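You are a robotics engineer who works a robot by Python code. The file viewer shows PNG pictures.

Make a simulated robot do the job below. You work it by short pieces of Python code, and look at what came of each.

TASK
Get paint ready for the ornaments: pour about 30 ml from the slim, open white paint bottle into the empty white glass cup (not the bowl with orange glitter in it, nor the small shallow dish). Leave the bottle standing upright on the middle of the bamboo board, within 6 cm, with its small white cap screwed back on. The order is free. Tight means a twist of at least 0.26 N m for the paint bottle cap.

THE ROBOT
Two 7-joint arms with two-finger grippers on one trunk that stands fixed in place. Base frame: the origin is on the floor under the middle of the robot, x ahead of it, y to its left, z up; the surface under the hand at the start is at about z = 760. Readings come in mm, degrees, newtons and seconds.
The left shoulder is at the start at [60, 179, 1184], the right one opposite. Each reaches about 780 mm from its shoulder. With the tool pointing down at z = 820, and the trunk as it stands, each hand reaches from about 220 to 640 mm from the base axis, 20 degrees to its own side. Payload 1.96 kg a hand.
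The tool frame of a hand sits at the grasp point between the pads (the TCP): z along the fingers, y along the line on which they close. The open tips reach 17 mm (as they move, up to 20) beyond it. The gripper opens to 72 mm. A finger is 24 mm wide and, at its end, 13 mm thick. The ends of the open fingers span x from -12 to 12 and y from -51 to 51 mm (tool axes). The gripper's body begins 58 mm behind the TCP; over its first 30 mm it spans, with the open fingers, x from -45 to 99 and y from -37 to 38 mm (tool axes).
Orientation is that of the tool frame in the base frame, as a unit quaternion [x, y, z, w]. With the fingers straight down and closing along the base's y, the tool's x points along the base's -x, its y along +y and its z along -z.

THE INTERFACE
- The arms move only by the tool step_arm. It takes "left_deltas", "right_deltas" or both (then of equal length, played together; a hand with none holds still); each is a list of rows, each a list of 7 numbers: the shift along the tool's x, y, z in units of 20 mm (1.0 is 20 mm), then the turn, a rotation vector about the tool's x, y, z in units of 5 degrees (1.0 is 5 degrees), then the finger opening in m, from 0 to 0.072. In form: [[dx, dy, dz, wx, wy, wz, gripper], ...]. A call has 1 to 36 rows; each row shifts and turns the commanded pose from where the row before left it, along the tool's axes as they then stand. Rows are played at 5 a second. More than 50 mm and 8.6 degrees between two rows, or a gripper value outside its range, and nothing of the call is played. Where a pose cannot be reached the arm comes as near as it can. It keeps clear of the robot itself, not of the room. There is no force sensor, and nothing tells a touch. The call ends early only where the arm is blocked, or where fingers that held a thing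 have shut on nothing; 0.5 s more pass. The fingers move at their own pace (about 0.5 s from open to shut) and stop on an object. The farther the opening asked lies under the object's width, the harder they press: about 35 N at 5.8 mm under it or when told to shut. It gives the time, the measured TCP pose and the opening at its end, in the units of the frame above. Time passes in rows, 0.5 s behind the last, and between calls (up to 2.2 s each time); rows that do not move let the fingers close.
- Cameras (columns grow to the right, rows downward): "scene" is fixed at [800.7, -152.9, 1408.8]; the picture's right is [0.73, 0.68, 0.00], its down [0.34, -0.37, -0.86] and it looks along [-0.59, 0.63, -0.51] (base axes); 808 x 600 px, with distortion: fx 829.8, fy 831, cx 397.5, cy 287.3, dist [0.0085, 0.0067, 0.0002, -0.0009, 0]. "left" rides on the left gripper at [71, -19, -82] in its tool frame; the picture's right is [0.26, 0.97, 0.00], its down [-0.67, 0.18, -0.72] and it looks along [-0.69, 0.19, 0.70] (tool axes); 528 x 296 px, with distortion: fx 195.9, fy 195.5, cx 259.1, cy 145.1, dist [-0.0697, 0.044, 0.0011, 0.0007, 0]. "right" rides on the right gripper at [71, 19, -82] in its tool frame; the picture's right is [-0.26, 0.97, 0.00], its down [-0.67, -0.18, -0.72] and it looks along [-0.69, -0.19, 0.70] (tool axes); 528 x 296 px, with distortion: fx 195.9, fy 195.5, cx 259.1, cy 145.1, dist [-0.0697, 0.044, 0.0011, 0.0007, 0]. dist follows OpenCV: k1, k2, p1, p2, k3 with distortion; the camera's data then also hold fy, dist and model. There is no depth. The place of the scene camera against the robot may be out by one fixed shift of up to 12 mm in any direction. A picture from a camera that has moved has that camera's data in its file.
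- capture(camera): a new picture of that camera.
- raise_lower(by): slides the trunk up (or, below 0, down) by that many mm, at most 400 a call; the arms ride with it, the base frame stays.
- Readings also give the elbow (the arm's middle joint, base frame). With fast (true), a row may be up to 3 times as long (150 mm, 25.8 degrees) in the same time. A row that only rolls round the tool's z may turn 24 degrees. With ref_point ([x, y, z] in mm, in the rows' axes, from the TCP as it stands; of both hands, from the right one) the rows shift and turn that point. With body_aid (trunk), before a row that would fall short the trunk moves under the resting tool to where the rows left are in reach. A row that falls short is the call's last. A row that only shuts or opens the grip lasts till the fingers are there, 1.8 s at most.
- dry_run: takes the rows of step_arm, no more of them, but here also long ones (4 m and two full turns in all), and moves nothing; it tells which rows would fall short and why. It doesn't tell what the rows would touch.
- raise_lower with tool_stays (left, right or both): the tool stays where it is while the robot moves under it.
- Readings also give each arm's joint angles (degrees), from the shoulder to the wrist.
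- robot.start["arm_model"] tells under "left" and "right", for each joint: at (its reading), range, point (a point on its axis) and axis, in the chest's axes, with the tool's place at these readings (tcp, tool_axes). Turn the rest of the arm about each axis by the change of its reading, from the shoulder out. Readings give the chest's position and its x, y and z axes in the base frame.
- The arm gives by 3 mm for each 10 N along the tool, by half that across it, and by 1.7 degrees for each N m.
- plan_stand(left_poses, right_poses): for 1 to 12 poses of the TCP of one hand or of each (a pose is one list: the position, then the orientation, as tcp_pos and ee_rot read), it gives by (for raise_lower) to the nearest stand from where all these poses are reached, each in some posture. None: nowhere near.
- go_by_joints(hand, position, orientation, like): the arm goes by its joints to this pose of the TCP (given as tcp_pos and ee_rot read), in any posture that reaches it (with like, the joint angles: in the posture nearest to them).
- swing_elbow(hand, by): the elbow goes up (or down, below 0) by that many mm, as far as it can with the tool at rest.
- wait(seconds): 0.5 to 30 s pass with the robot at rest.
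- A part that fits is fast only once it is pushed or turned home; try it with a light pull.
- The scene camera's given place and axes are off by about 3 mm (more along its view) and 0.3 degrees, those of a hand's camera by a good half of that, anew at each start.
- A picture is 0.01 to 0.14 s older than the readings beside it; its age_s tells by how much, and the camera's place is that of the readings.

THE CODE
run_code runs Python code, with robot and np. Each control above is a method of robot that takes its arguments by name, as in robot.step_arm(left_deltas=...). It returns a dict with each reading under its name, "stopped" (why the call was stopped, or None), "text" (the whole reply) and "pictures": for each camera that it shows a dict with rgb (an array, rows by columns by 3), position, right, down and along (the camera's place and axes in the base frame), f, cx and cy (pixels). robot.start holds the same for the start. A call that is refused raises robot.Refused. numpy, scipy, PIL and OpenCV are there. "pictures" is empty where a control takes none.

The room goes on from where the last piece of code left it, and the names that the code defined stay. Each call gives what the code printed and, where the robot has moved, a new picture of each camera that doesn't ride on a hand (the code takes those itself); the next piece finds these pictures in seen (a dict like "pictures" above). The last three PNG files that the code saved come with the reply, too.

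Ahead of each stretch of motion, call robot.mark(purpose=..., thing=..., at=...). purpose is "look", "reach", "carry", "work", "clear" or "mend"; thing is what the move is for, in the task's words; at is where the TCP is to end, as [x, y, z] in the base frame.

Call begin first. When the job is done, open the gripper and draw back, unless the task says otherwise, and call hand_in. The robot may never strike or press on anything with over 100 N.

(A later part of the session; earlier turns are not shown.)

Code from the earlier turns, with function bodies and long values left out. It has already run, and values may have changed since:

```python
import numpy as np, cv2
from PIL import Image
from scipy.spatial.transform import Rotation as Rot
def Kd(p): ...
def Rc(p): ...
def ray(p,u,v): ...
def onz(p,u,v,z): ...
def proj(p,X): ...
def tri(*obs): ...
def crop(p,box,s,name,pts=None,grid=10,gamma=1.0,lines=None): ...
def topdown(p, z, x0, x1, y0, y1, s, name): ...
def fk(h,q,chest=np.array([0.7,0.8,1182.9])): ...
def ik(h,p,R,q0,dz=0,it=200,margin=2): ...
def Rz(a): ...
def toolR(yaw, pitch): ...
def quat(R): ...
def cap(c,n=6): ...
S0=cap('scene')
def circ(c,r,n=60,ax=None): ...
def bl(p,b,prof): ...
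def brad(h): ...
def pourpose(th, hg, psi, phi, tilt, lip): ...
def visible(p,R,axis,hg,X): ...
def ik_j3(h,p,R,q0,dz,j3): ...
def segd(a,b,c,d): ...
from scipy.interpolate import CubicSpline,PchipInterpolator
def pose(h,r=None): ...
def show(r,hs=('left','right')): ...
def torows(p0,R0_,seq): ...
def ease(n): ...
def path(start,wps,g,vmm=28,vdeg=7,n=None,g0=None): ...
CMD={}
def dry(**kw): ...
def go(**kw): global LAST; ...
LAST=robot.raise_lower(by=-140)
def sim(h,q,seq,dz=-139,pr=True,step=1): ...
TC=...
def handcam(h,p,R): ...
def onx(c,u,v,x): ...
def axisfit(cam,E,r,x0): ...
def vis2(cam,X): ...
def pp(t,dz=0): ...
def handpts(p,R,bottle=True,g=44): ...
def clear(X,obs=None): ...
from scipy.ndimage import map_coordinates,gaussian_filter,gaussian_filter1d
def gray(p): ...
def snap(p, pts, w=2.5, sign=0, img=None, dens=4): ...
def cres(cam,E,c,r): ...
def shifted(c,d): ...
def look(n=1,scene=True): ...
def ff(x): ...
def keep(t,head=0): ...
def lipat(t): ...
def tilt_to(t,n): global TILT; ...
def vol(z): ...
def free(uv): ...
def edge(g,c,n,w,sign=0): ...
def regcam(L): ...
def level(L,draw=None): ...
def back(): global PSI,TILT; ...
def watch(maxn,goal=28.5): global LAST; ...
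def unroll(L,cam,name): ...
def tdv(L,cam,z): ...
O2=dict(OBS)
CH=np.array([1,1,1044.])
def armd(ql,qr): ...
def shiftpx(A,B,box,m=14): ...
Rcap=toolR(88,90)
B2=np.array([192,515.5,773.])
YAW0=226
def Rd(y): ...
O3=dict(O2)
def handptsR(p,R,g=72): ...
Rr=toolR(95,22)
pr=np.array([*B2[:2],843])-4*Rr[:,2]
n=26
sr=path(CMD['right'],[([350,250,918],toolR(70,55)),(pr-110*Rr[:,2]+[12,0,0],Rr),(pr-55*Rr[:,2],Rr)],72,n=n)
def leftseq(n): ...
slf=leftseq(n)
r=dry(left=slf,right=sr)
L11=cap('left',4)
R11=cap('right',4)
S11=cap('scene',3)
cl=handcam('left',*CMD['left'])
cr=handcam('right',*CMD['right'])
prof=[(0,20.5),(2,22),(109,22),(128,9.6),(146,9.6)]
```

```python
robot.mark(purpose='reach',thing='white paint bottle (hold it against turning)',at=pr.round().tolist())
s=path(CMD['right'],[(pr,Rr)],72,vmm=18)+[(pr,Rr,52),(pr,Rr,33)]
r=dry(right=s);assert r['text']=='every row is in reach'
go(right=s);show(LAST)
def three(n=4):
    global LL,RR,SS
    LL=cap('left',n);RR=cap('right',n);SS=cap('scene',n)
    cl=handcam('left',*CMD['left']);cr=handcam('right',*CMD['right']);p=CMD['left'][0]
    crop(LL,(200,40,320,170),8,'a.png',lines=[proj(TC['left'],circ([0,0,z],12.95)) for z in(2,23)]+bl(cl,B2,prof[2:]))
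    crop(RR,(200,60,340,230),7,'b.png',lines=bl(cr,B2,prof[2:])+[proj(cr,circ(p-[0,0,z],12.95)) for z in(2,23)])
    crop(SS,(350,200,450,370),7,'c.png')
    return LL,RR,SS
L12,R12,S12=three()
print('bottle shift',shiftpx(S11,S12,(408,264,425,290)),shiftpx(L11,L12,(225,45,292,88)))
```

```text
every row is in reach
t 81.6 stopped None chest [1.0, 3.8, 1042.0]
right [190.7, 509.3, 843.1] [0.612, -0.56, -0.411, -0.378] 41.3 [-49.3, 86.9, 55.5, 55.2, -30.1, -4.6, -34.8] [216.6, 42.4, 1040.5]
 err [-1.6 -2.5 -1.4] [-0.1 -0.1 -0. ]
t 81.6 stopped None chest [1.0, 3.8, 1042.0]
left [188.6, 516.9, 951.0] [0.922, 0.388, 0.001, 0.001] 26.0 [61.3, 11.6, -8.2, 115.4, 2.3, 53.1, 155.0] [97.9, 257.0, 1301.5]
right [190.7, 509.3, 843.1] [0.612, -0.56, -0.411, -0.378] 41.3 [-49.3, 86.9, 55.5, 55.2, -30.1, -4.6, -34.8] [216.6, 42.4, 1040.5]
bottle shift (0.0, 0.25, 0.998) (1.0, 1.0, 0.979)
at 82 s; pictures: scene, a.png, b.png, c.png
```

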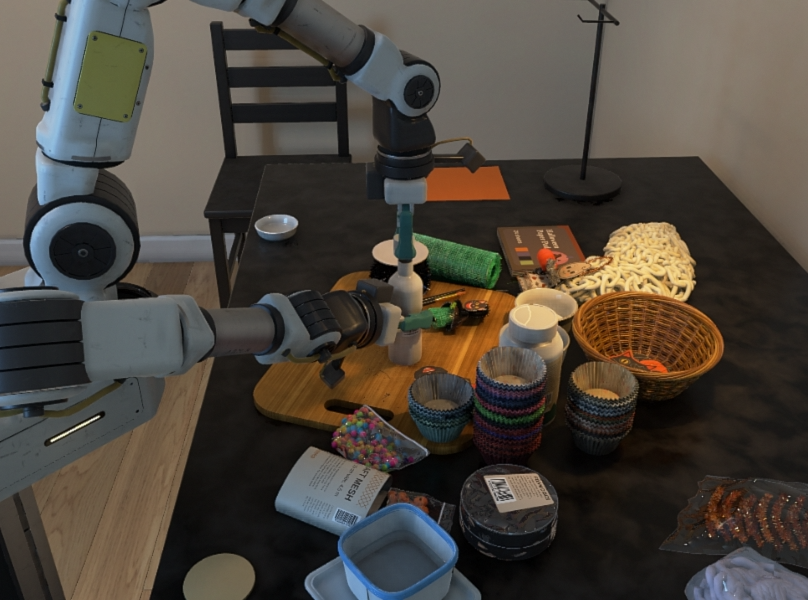

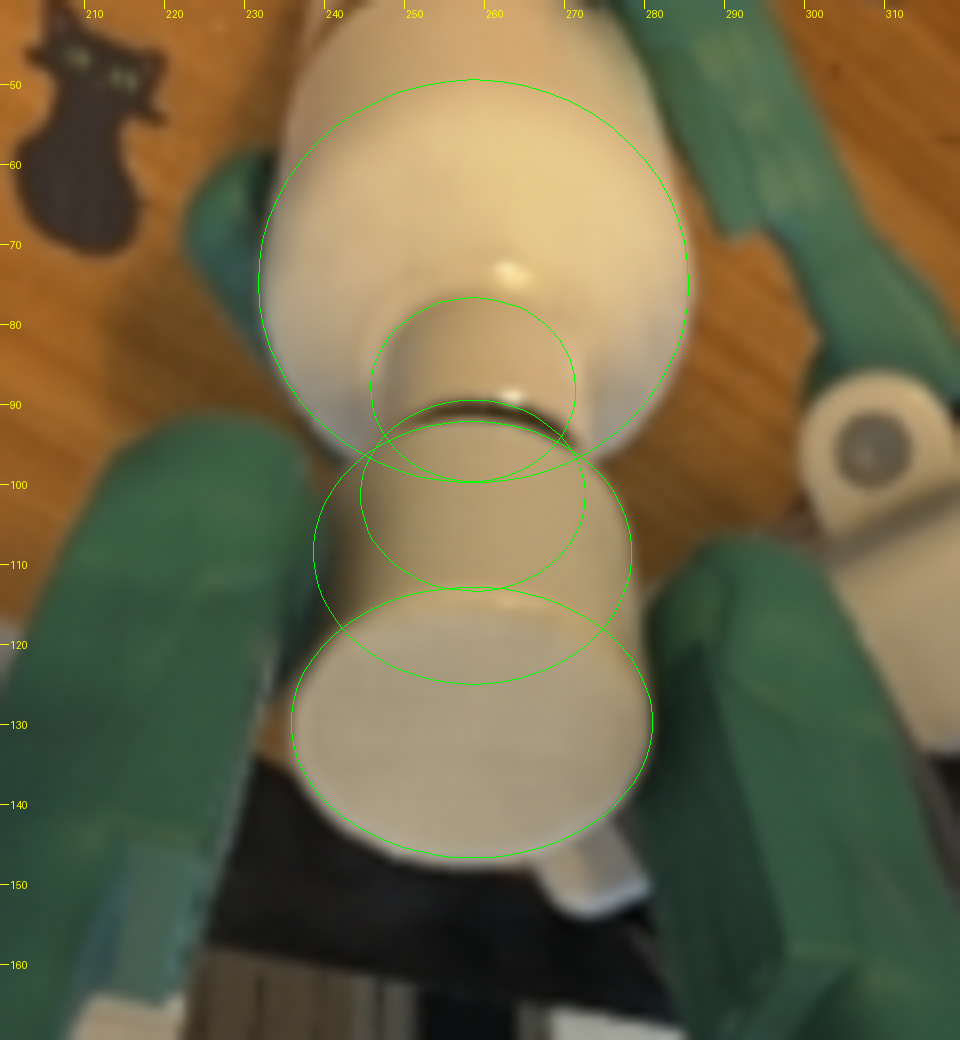

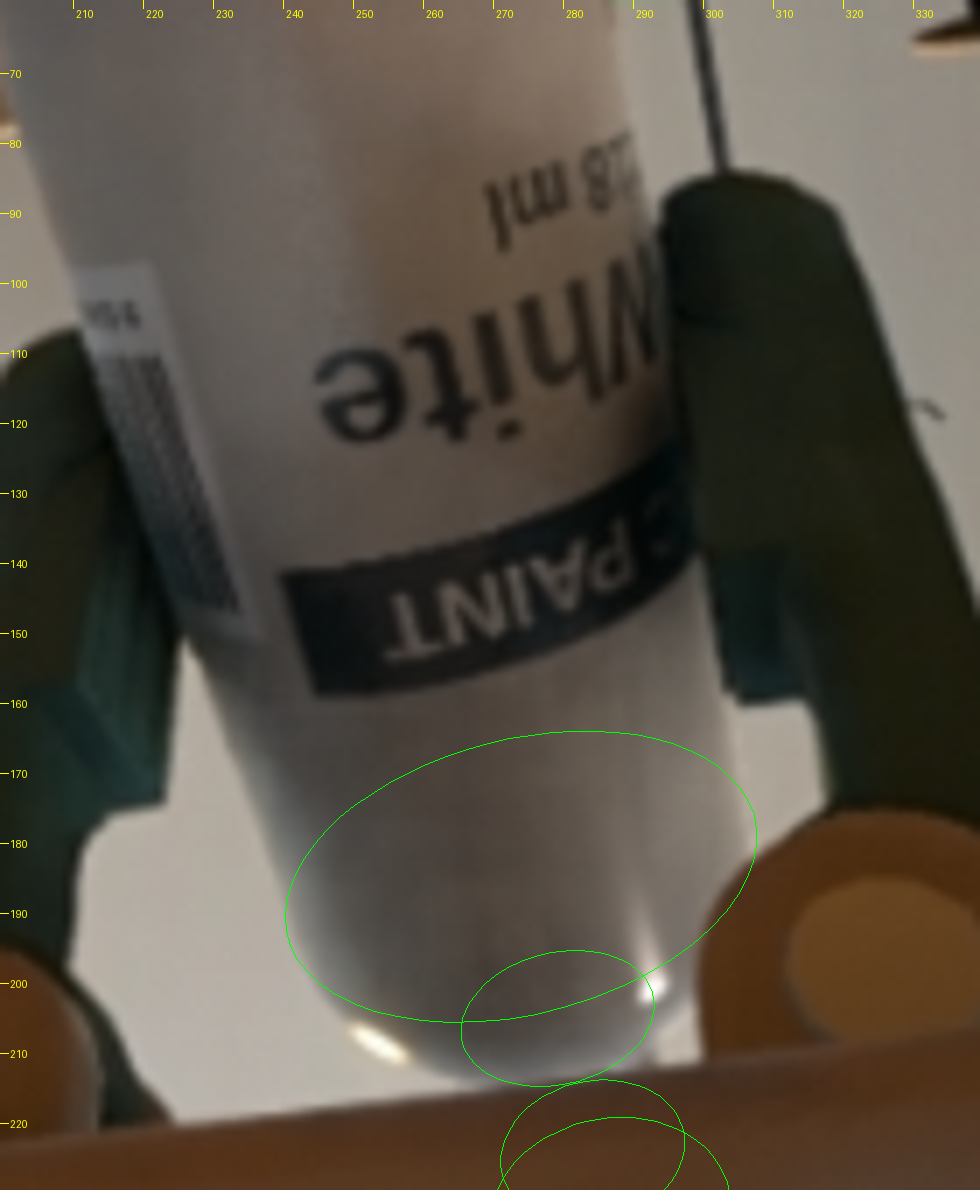

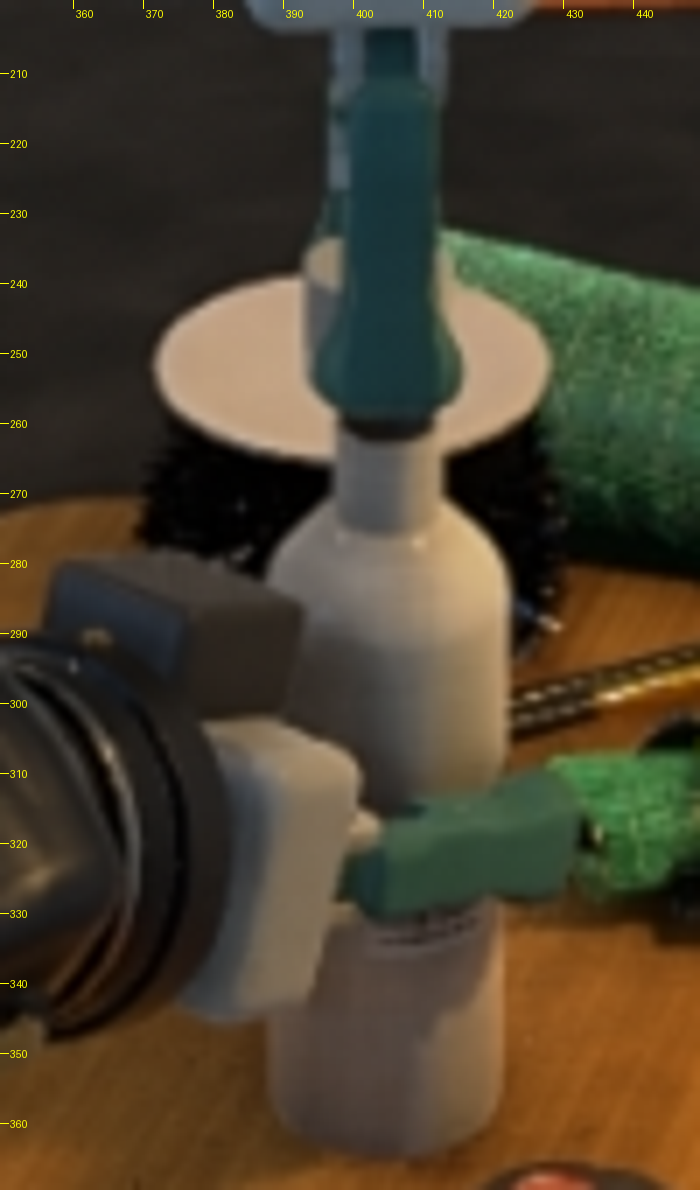

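```python
AX=B2[:2]+[1.6,0.45]
robot.mark(purpose='work',thing='set the small white cap on the bottle and screw it tight',at=[*AX.round().tolist(),924])
go(left=path(CMD['left'],[([*AX,945],Rd(YAW0)),([*AX,925],Rd(YAW0))],16,vmm=5))
L13,R13,S13=three(3)
def drop(S,Sref,box=(384,185,427,215)):
    return shiftpx(Sref,S,box,m=24)
print('hand px',drop(S13,S12),'expected',np.diff(proj(S0,[[*B2[:2]+[27,-26],951+58],[*AX+[27,-26],925+58]]),axis=0),'bottle',shiftpx(S12,S13,(408,278,425,305)),shiftpx(R12,R13,(240,75,295,160)))
```

```text
t 83.5 stopped None chest [0.9, 3.5, 1042.1]
left [193.1, 517.4, 928.6] [0.922, 0.388, 0.001, 0.0] 26.0 [61.0, 14.7, -8.4, 116.3, 2.9, 49.1, 154.7] [105.6, 273.5, 1295.8]
 err [-0.5  1.4  3.6] [ 0.  -0.1 -0.4]
hand px (2.0, 18.375, 0.971) expected [[ 1.2 20.8]] bottle (0.375, 0.0, 0.988) (0.0, 0.125, 0.994)
at 84 s; pictures: scene, a.png, b.png, c.png
```

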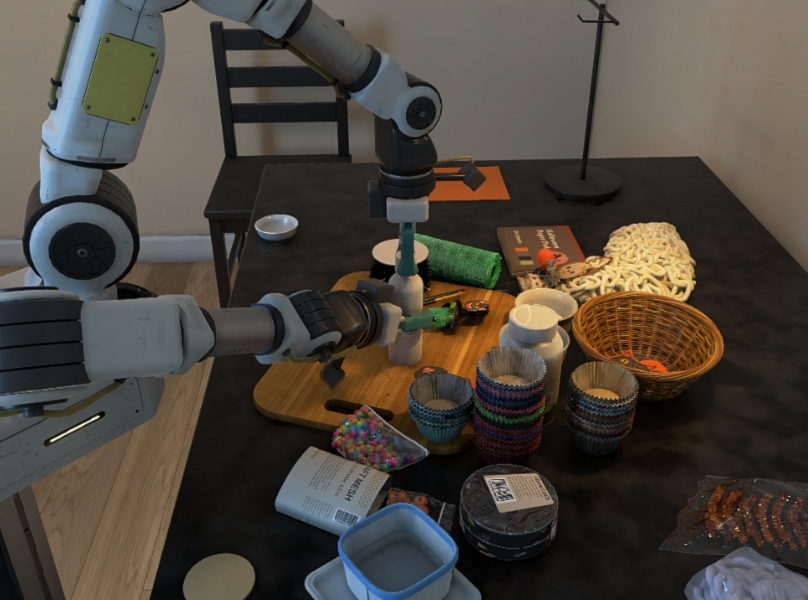

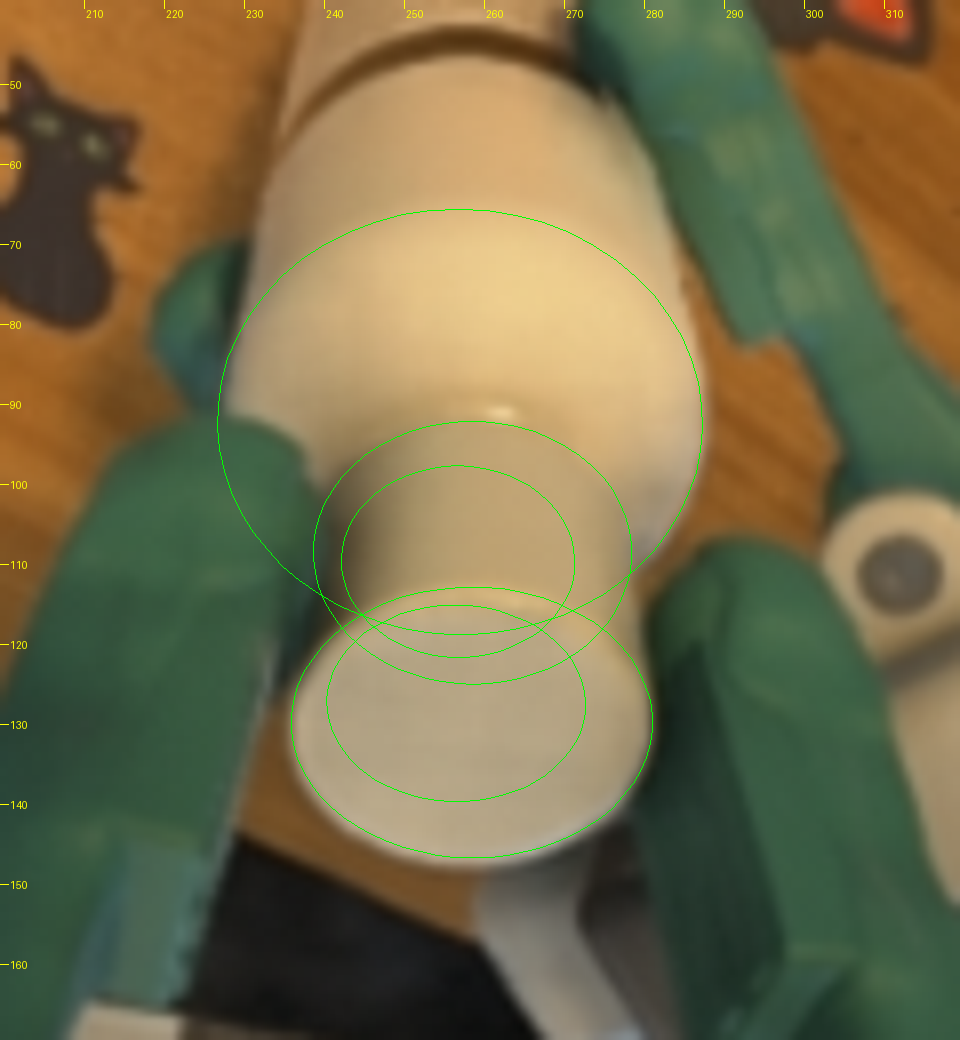

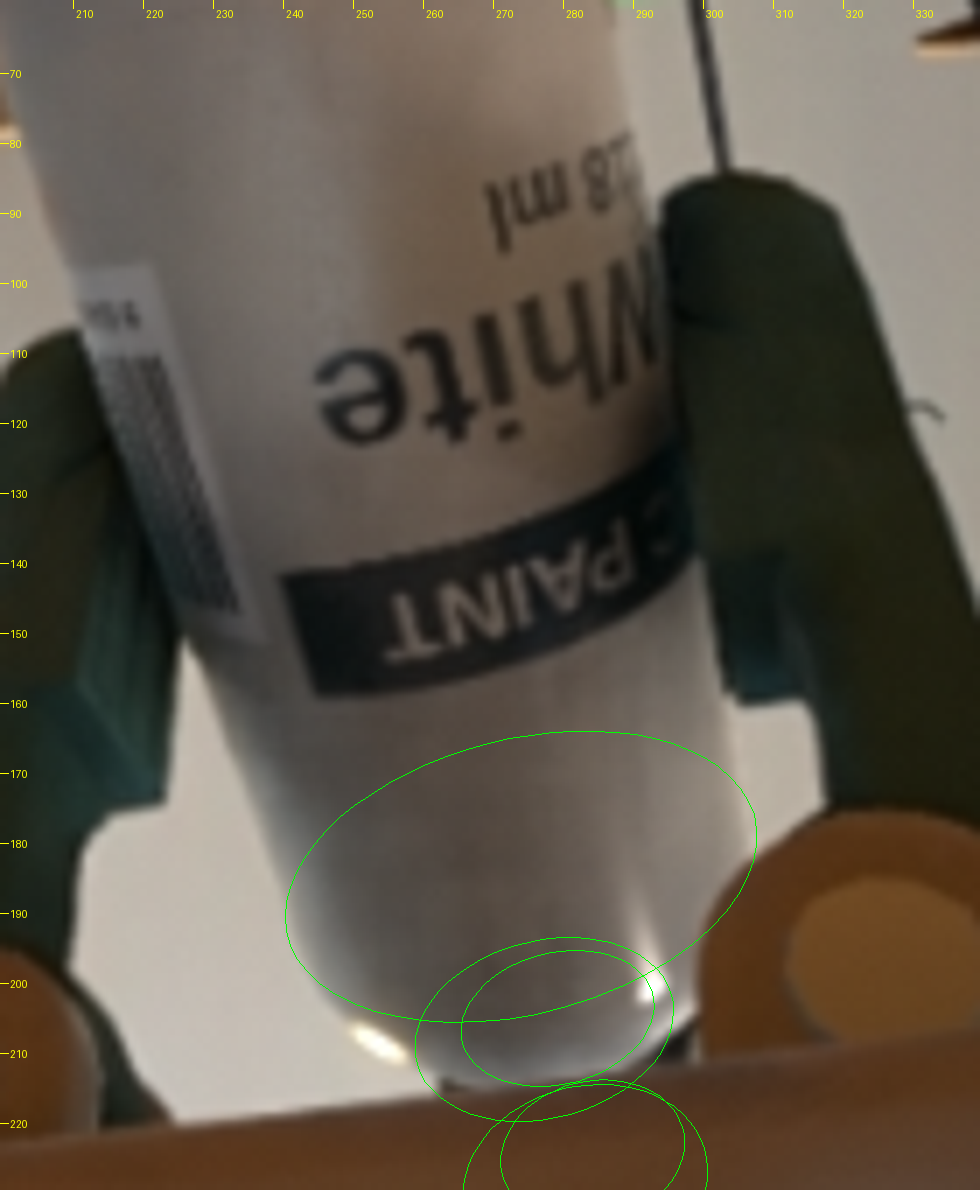

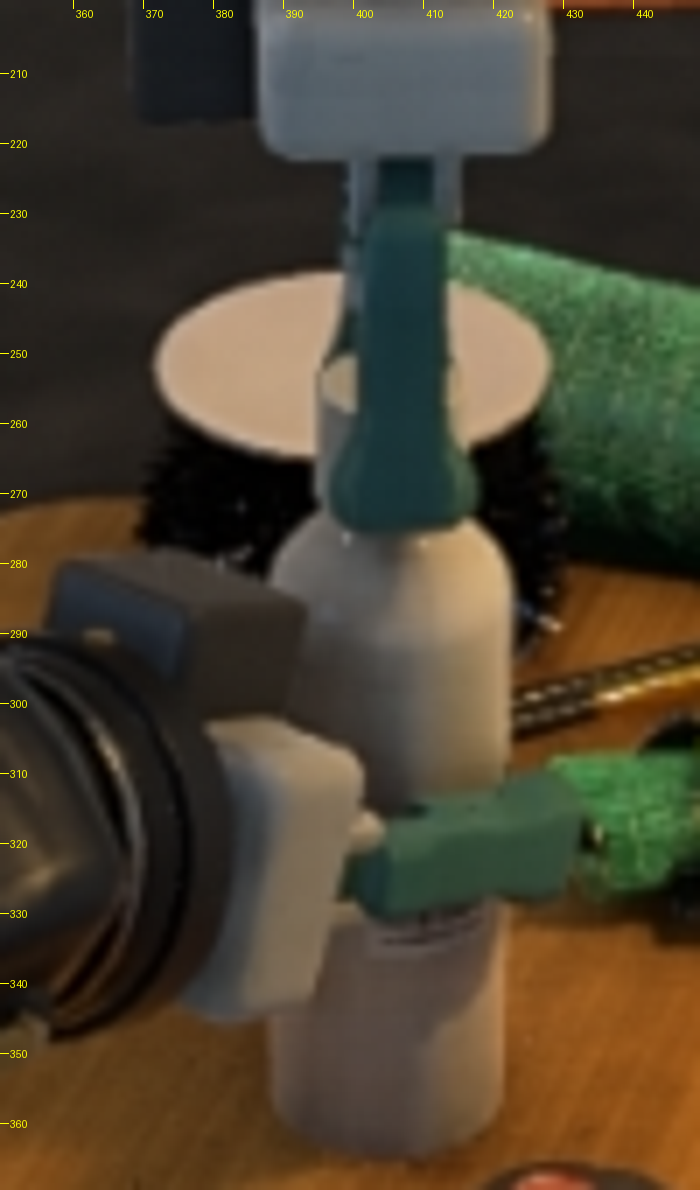

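```python
YAW=YAW0
def turn(by,z=None,n=None):
    global YAW
    p=CMD['left'][0].copy();n=n or int(np.ceil(by/16))+3
    if z is not None:p[2]=z
    seq=[(p,Rd(YAW-by*e),16) for e in ease(n)]
    go(left=seq);YAW-=by
def twist():
    R=cap('right',2);L=cap('left',2);p,Rm=pose('right')
    print('yaw',YAW,'right err',np.degrees(Rot.from_matrix(Rm@CMD['right'][1].T).as_rotvec()).round(2).tolist(),'bg',shiftpx(R13,R,(330,20,420,75)),shiftpx(R13,R,(100,30,190,100)),'label',shiftpx(R13,R,(240,75,295,160)))
    return L,R
turn(240,924.5)
L14,R14=twist();S14=cap('scene',3)
crop(L14,(200,40,320,170),8,'a.png',lines=[proj(TC['left'],circ([0,0,z],12.95)) for z in(2,23)])
crop(R14,(0,0,528,296),3,'b.png',grid=20);crop(S14,(350,200,450,370),7,'c.png')
```

```text
t 87.5 stopped None chest [1.0, 3.9, 1042.5]
left [191.0, 515.7, 925.9] [0.123, 0.992, 0.001, 0.0] 26.0 [91.4, 15.8, 24.9, 116.9, -8.8, 48.7, -75.6] [74.1, 282.2, 1297.2]
 err [-2.6 -0.2  1.4] [ 0.1 -0.  -0.1]
yaw -14 right err [0.18, 0.16, -0.01] bg (-0.25, -1.125, 0.997) (-0.25, -0.125, 0.997) label (0.0, 0.0, 0.994)
at 87 s; pictures: scene, a.png, b.png, c.png
```

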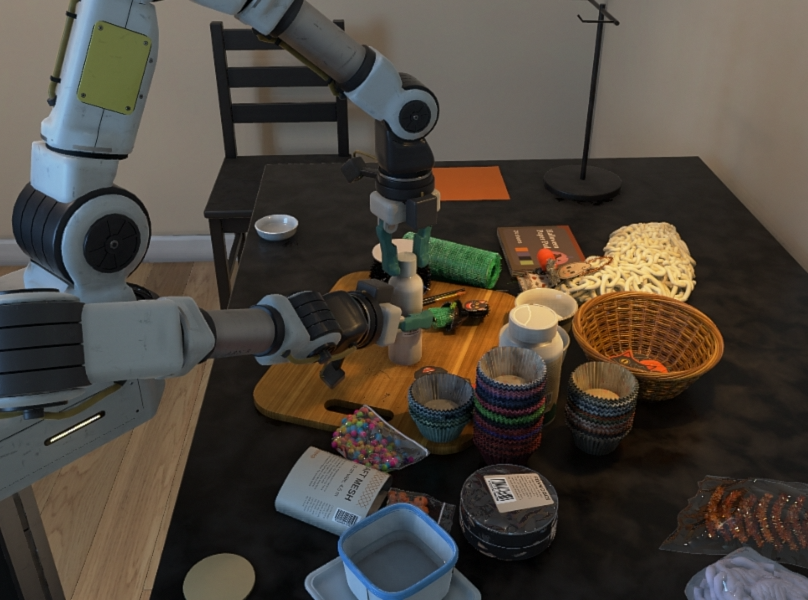

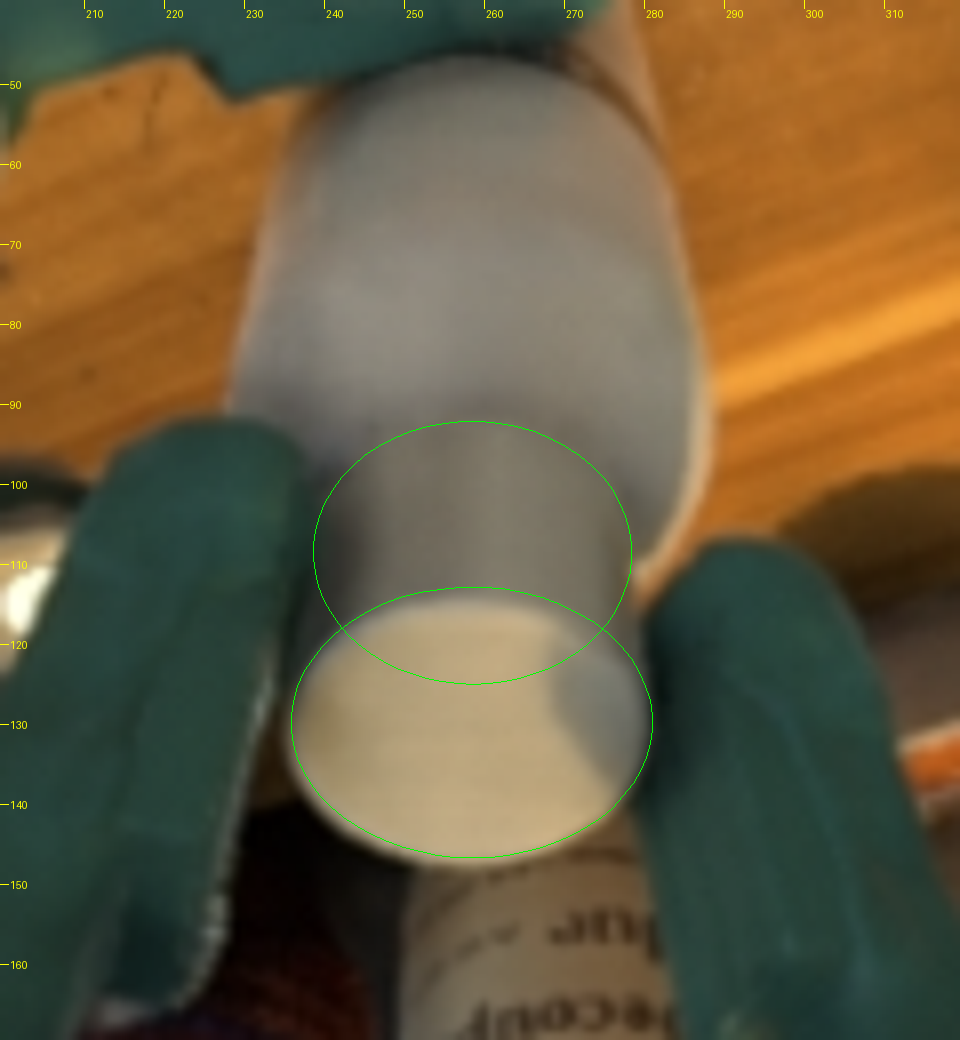

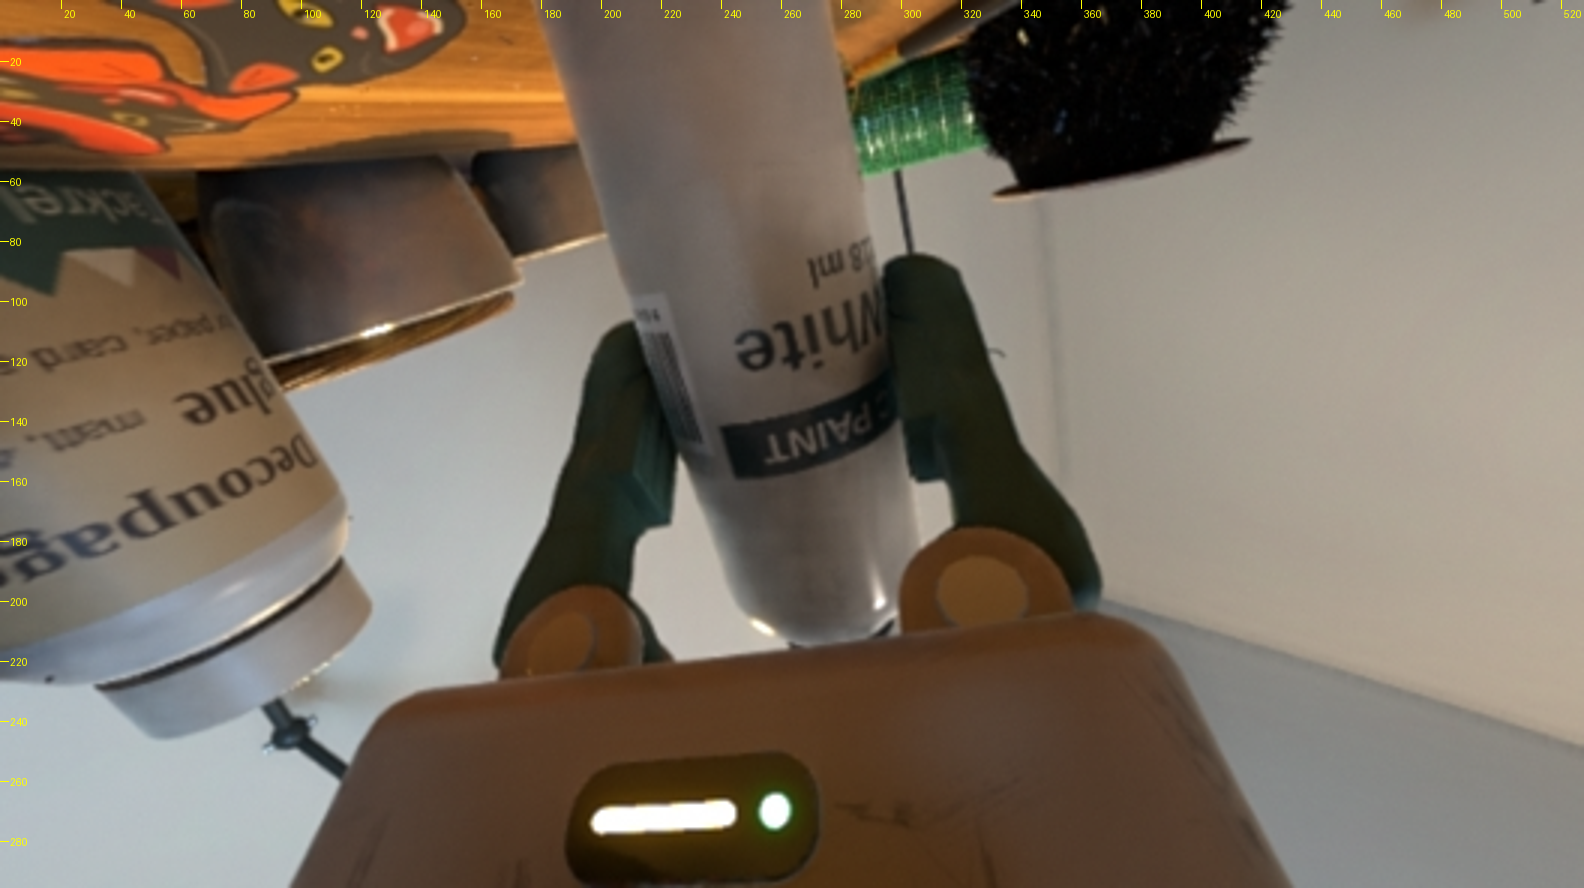

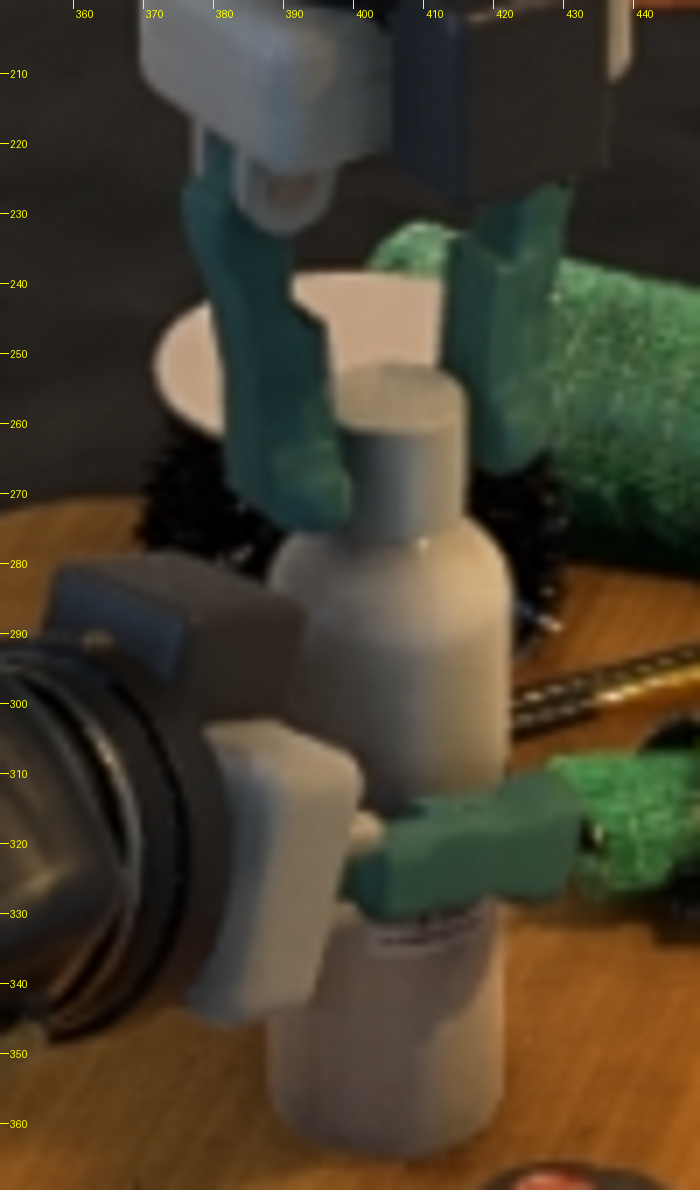

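```python
def yawerr(h): p,Rm=pose(h);return np.degrees(Rot.from_matrix(Rm@CMD[h][1].T).as_rotvec()).round(2).tolist()
turn(45,n=5);print(yawerr('left'));L15,R15=twist()
S15=cap('scene',3);crop(S15,(350,200,450,370),7,'c.png')
```

```text
t 88.7 stopped None chest [1.0, 4.0, 1042.5]
left [191.9, 516.0, 925.1] [0.491, 0.871, -0.002, 0.001] 26.0 [96.3, 16.9, 30.6, 116.6, -11.3, 49.3, -118.2] [66.7, 287.7, 1293.2]
 err [-1.7  0.   0.6] [-0.3  0.   0.2]
[-0.26, 0.01, 0.18]
yaw -59 right err [0.18, 0.16, -0.01] bg (0.5, -1.375, 0.996) (0.125, -0.5, 0.995) label (0.0, 0.0, 0.992)
at 89 s; pictures: scene, c.png
```

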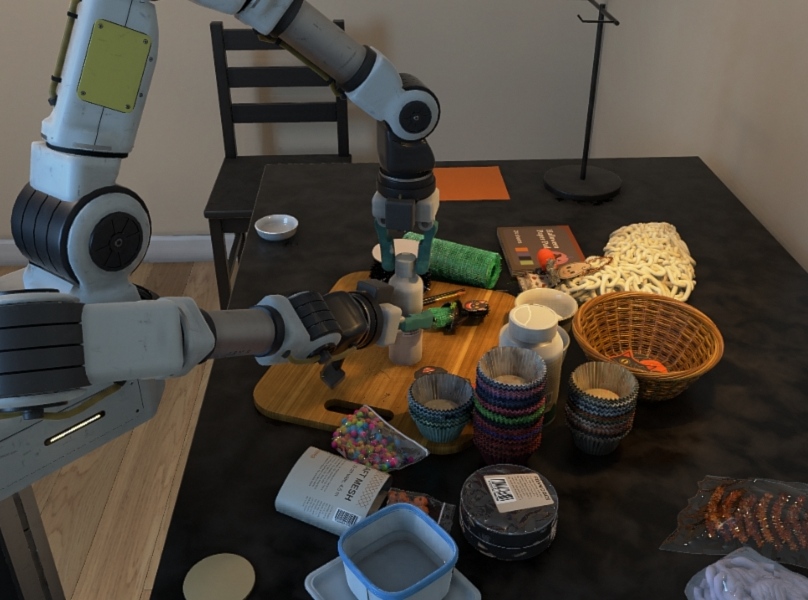

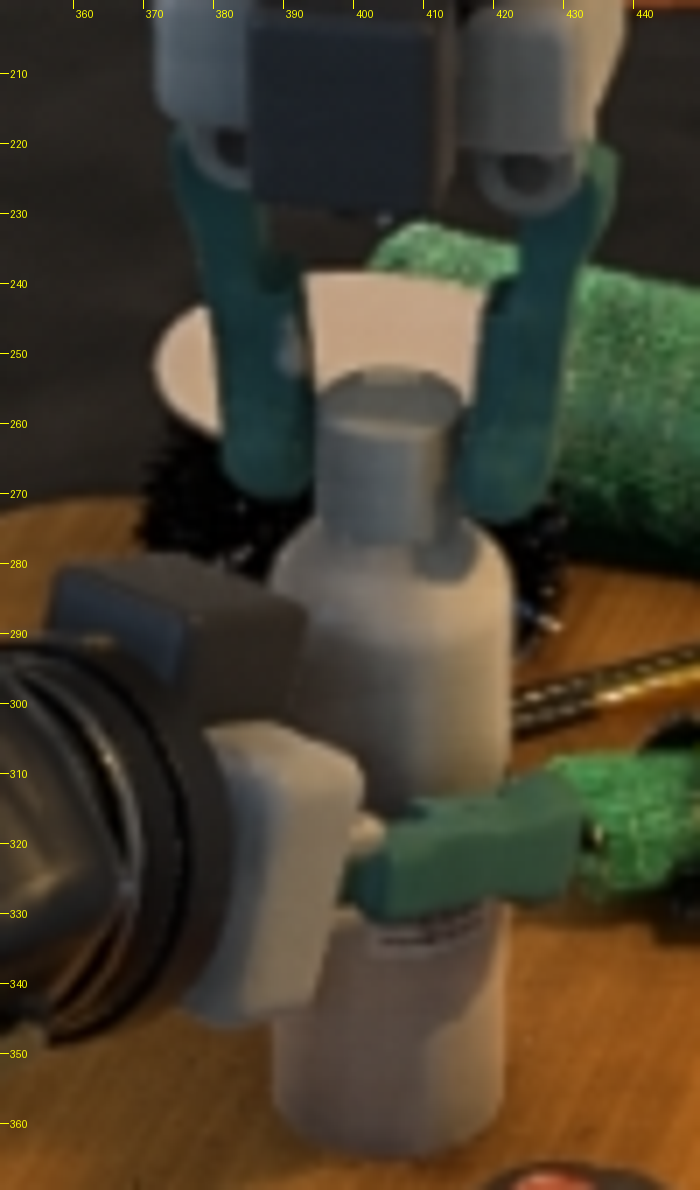

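```python
turn(25,923.7,n=4);print(yawerr('left'));L16,R16=twist()
S16=cap('scene',3);crop(S16,(350,200,450,370),7,'c.png')
```

```text
t 89.8 stopped None chest [0.9, 4.0, 1041.9]
left [192.0, 516.1, 924.8] [0.669, 0.744, -0.001, -0.003] 25.6 [101.8, 17.9, 36.9, 116.7, -14.5, 49.6, -140.6] [55.2, 289.2, 1293.1]
 err [-1.6  0.1  1.1] [0.1 0.3 0.1]
[0.14, 0.33, 0.08]
yaw -84 right err [0.08, 0.04, 0.01] bg (0.375, -0.875, 0.998) (0.0, -0.375, 0.997) label (0.0, 0.0, 0.992)
at 90 s; pictures: scene, c.png
```

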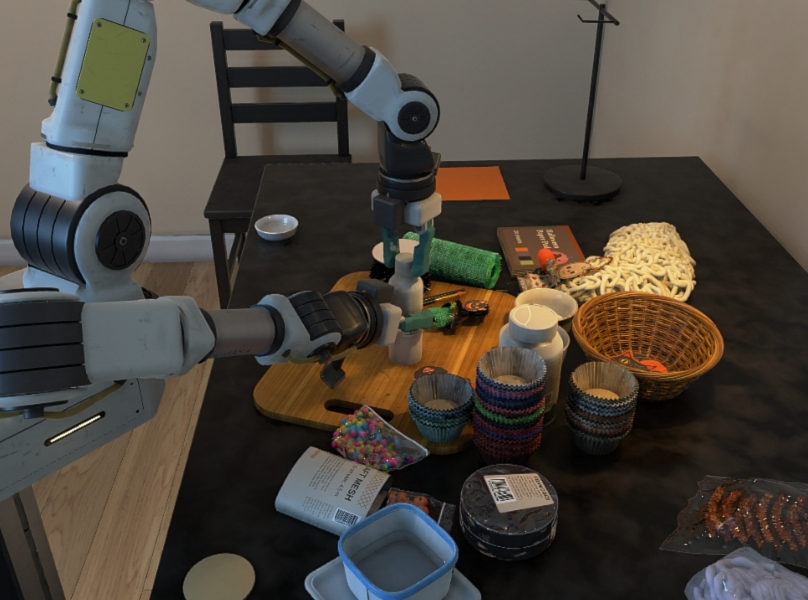

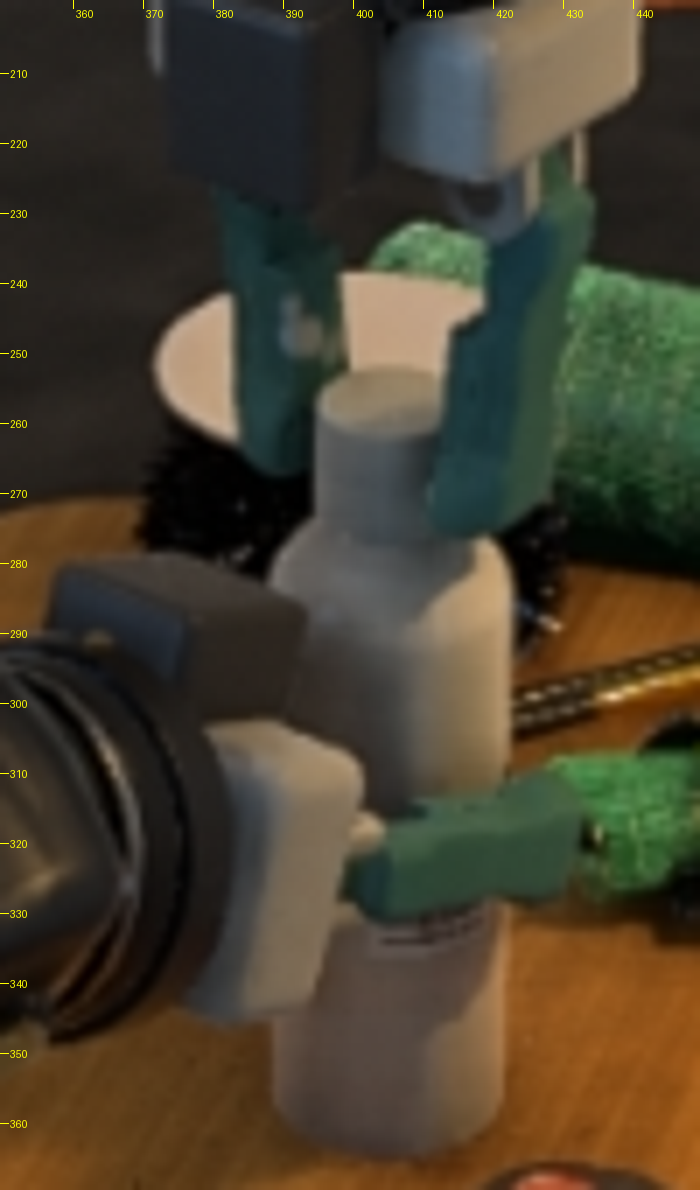

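```python
turn(30,n=4);print(yawerr('left'));L17,R17=twist()
S17=cap('scene',3);crop(S17,(350,200,450,370),7,'c.png')
```

```text
t 90.9 stopped None chest [0.9, 4.0, 1042.0]
left [193.3, 517.4, 924.3] [0.838, 0.545, -0.001, -0.001] 25.6 [105.9, 19.1, 41.6, 116.6, -16.6, 50.0, -169.0] [48.4, 291.6, 1290.9]
 err [-0.3  1.4  0.6] [0.  0.2 0.1]
[0.03, 0.16, 0.08]
yaw -114 right err [-0.04, 0.02, -0.1] bg (1.0, -0.75, 0.998) (0.75, -0.25, 0.998) label (0.0, 0.0, 0.993)
at 91 s; pictures: scene, c.png
```

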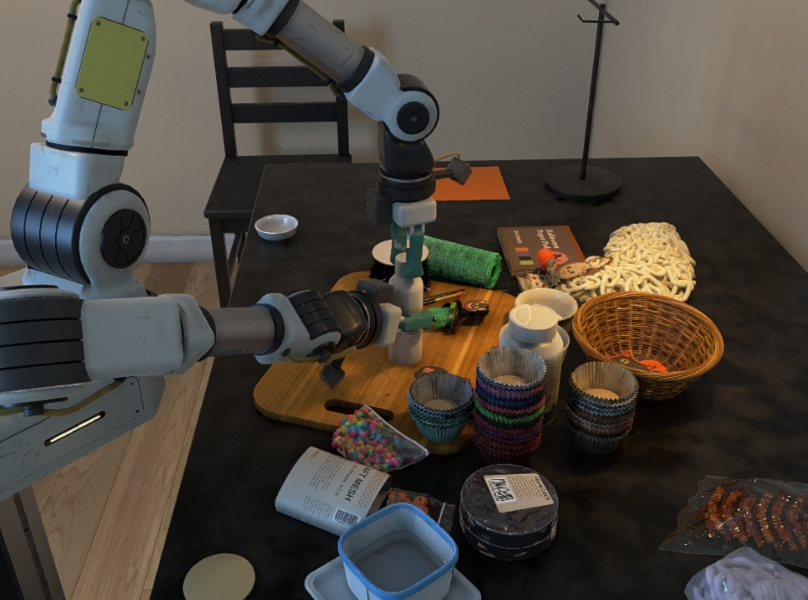

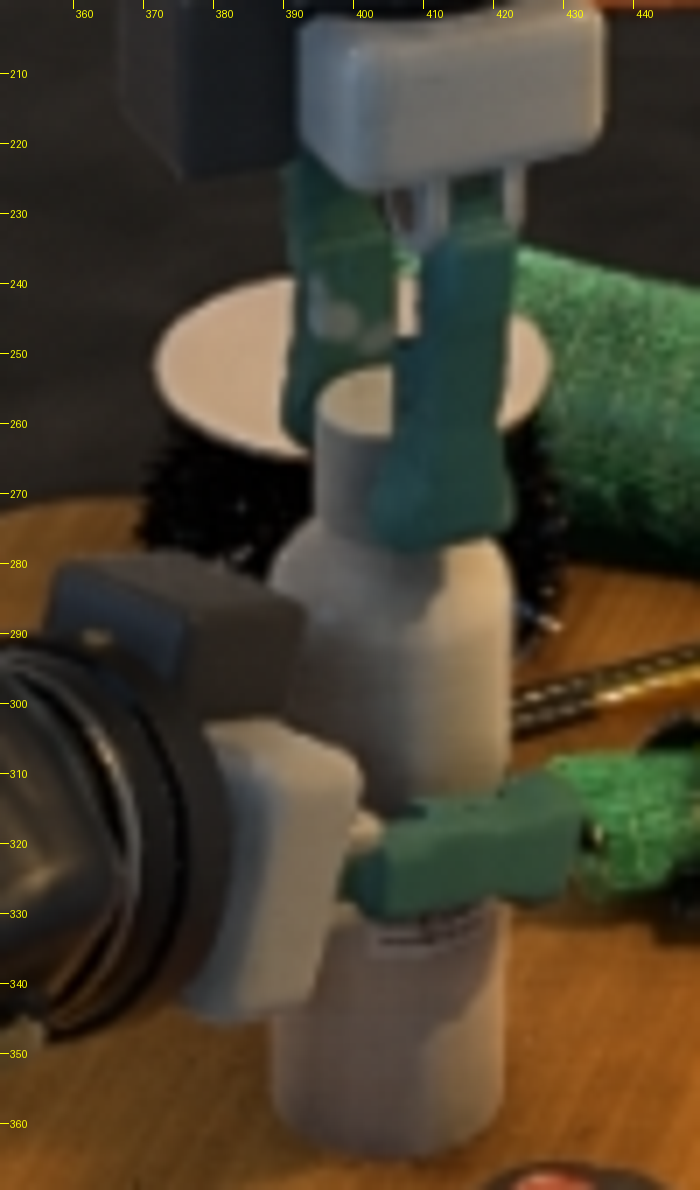

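```python
def captop(S):
    g=gray(S);return np.mean([edge(g,np.array([u,252.]),np.array([0,1.]),2.5,-1)[0][1] for u in (402,403,404)]).round(2)
def shoulder(S):
    g=gray(S);return shiftpx(S13,S,(389,350,424,368),m=3)
def far(R):
    g=gaussian_filter(gray(R),.8)
    out=[]
    for v in range(85,175,3):
        u0=349.3+(v-80)*.062;k=np.arange(-6,6.01,.1);val=gaussian_filter1d(np.mean([map_coordinates(g,[k*0+v+d,u0+k],order=1) for d in(-1,0,1)],0),8);w=np.maximum(0,np.linspace(val[:10].mean(),val[-10:].mean(),len(k))-val-1)**2;out.append((w*k).sum()/w.sum())
    pole=[]
    for v in range(62,80):
        u0=299+(v-58)*.17;k=np.arange(-5,5.01,.1);val=map_coordinates(g,[k*0+v,u0+k],order=1);w=np.maximum(0,val.max()-val-20);pole.append((w*k).sum()/w.sum())
    ceil=[edge(g,np.array([u,199+(u-368)*.312]),np.array([0,1.]),3,-1)[0][1]-(199+(u-368)*.312) for u in range(385,520,4)]
    return np.array([np.nanmean(out),np.mean(pole),np.mean(ceil[:17]),np.mean(ceil[17:])])
for n_,R_,S_ in((0,R12,S12),(0,R13,S13),(240,R14,S14),(285,R15,S15),(310,R16,S16),(340,R17,S17)):
    print(n_,(far(R_)-far(R13)).round(2).tolist(),captop(S_),shoulder(S_))
im=Image.new('RGB',(1280,640))
for i,S_ in enumerate((S14,S15,S16,S17)): im.paste(crop(S_,(389,245,421,285),10,'a.png'),(320*i,0))
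for i,S_ in enumerate((R14,R15,R16,R17)): im.paste(crop(S_,(250,195,303,225),6,'a.png'),(320*i,420))
im.save('a.png')
```

```text
0 [-0.08, -0.21, -0.44, -0.45] 251.97 (-0.125, -0.125, 0.987)
0 [0.0, 0.0, 0.0, 0.0] 251.23 (0.0, 0.0, 0.999)
240 [0.24, 0.12, -1.78, -2.09] 251.4 (-0.125, -0.125, 0.989)
285 [0.32, 0.39, -1.94, -2.22] 252.0 (0.125, 0.0, 0.995)
310 [0.31, 0.32, -1.3, -1.45] 251.97 (0.125, -0.125, 0.995)
340 [0.98, 1.03, -0.88, -0.88] 250.03 (0.0, 0.0, 0.996)
at 91 s; pictures: a.png
```

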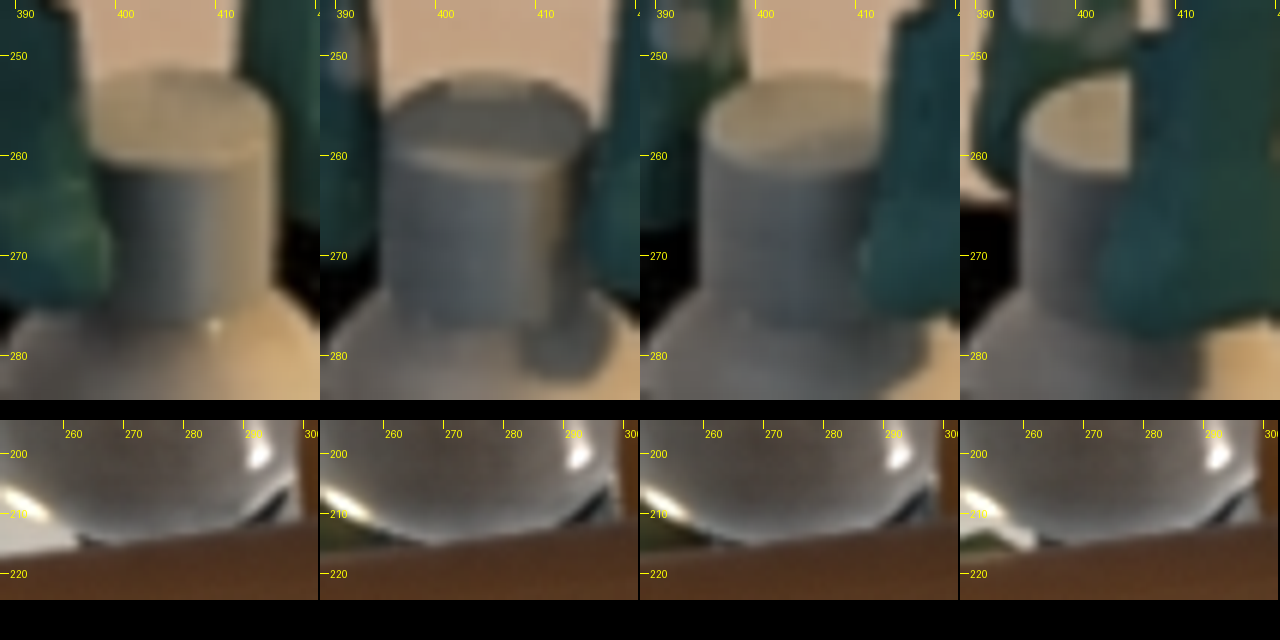

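```python
p=CMD['left'][0].copy();p[2]=924.2
go(left=[(p,Rd(YAW),36)])
assert LAST['left_opening']>33
Rfree=cap('right',3);print('free',(far(Rfree)-far(R13)).round(2).tolist())
seq=[(p,Rd(YAW+120*e),36) for e in ease(9)];YAW+=120
go(left=seq+[(p,Rd(YAW),16)]);print(yawerr('left'))
R18=cap('right',3);print('regrip',(far(R18)-far(R13)).round(2).tolist())
turn(20,n=4);print(yawerr('left'));L19,R19=twist();print((far(R19)-far(R13)).round(2).tolist())
S19=cap('scene',3);crop(S19,(350,200,450,370),7,'c.png')
```

```text
t 91.6 stopped None chest [0.9, 4.0, 1041.9]
left [193.4, 516.2, 925.4] [0.838, 0.545, 0.003, -0.001] 36.4 [106.1, 19.0, 41.7, 116.8, -16.4, 49.6, -169.2] [48.4, 291.6, 1290.9]
 err [-0.2  0.2  1.2] [ 0.3 -0.2  0.1]
free [-0.28, -0.58, -0.03, -0.02]
t 94.5 stopped None chest [1.2, 2.7, 1043.7]
left [192.7, 516.3, 924.0] [-0.054, 0.999, 0.0, -0.001] 25.9 [87.9, 15.7, 21.3, 116.8, -7.7, 48.6, -56.1] [77.6, 282.3, 1298.8]
 err [-0.9  0.3 -0.2] [-0.   0.1  0.2]
[-0.01, 0.11, 0.19]
regrip [-0.09, -0.28, -0.42, -0.46]
t 95.7 stopped None chest [1.1, 2.6, 1043.8]
left [192.3, 516.7, 923.9] [0.118, 0.993, -0.002, 0.0] 25.9 [90.1, 16.2, 23.6, 116.6, -8.5, 48.9, -75.2] [75.7, 285.1, 1294.1]
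 err [-1.3  0.8 -0.3] [-0.2  0.   0.4]
[-0.23, 0.03, 0.45]
yaw -14 right err [-0.1, -0.14, -0.59] bg (2.75, -0.5, 0.996) (1.375, -0.375, 0.996) label (0.125, 0.0, 0.996)
[1.88, 2.29, -0.23, 0.12]
at 96 s; pictures: scene, c.png
```

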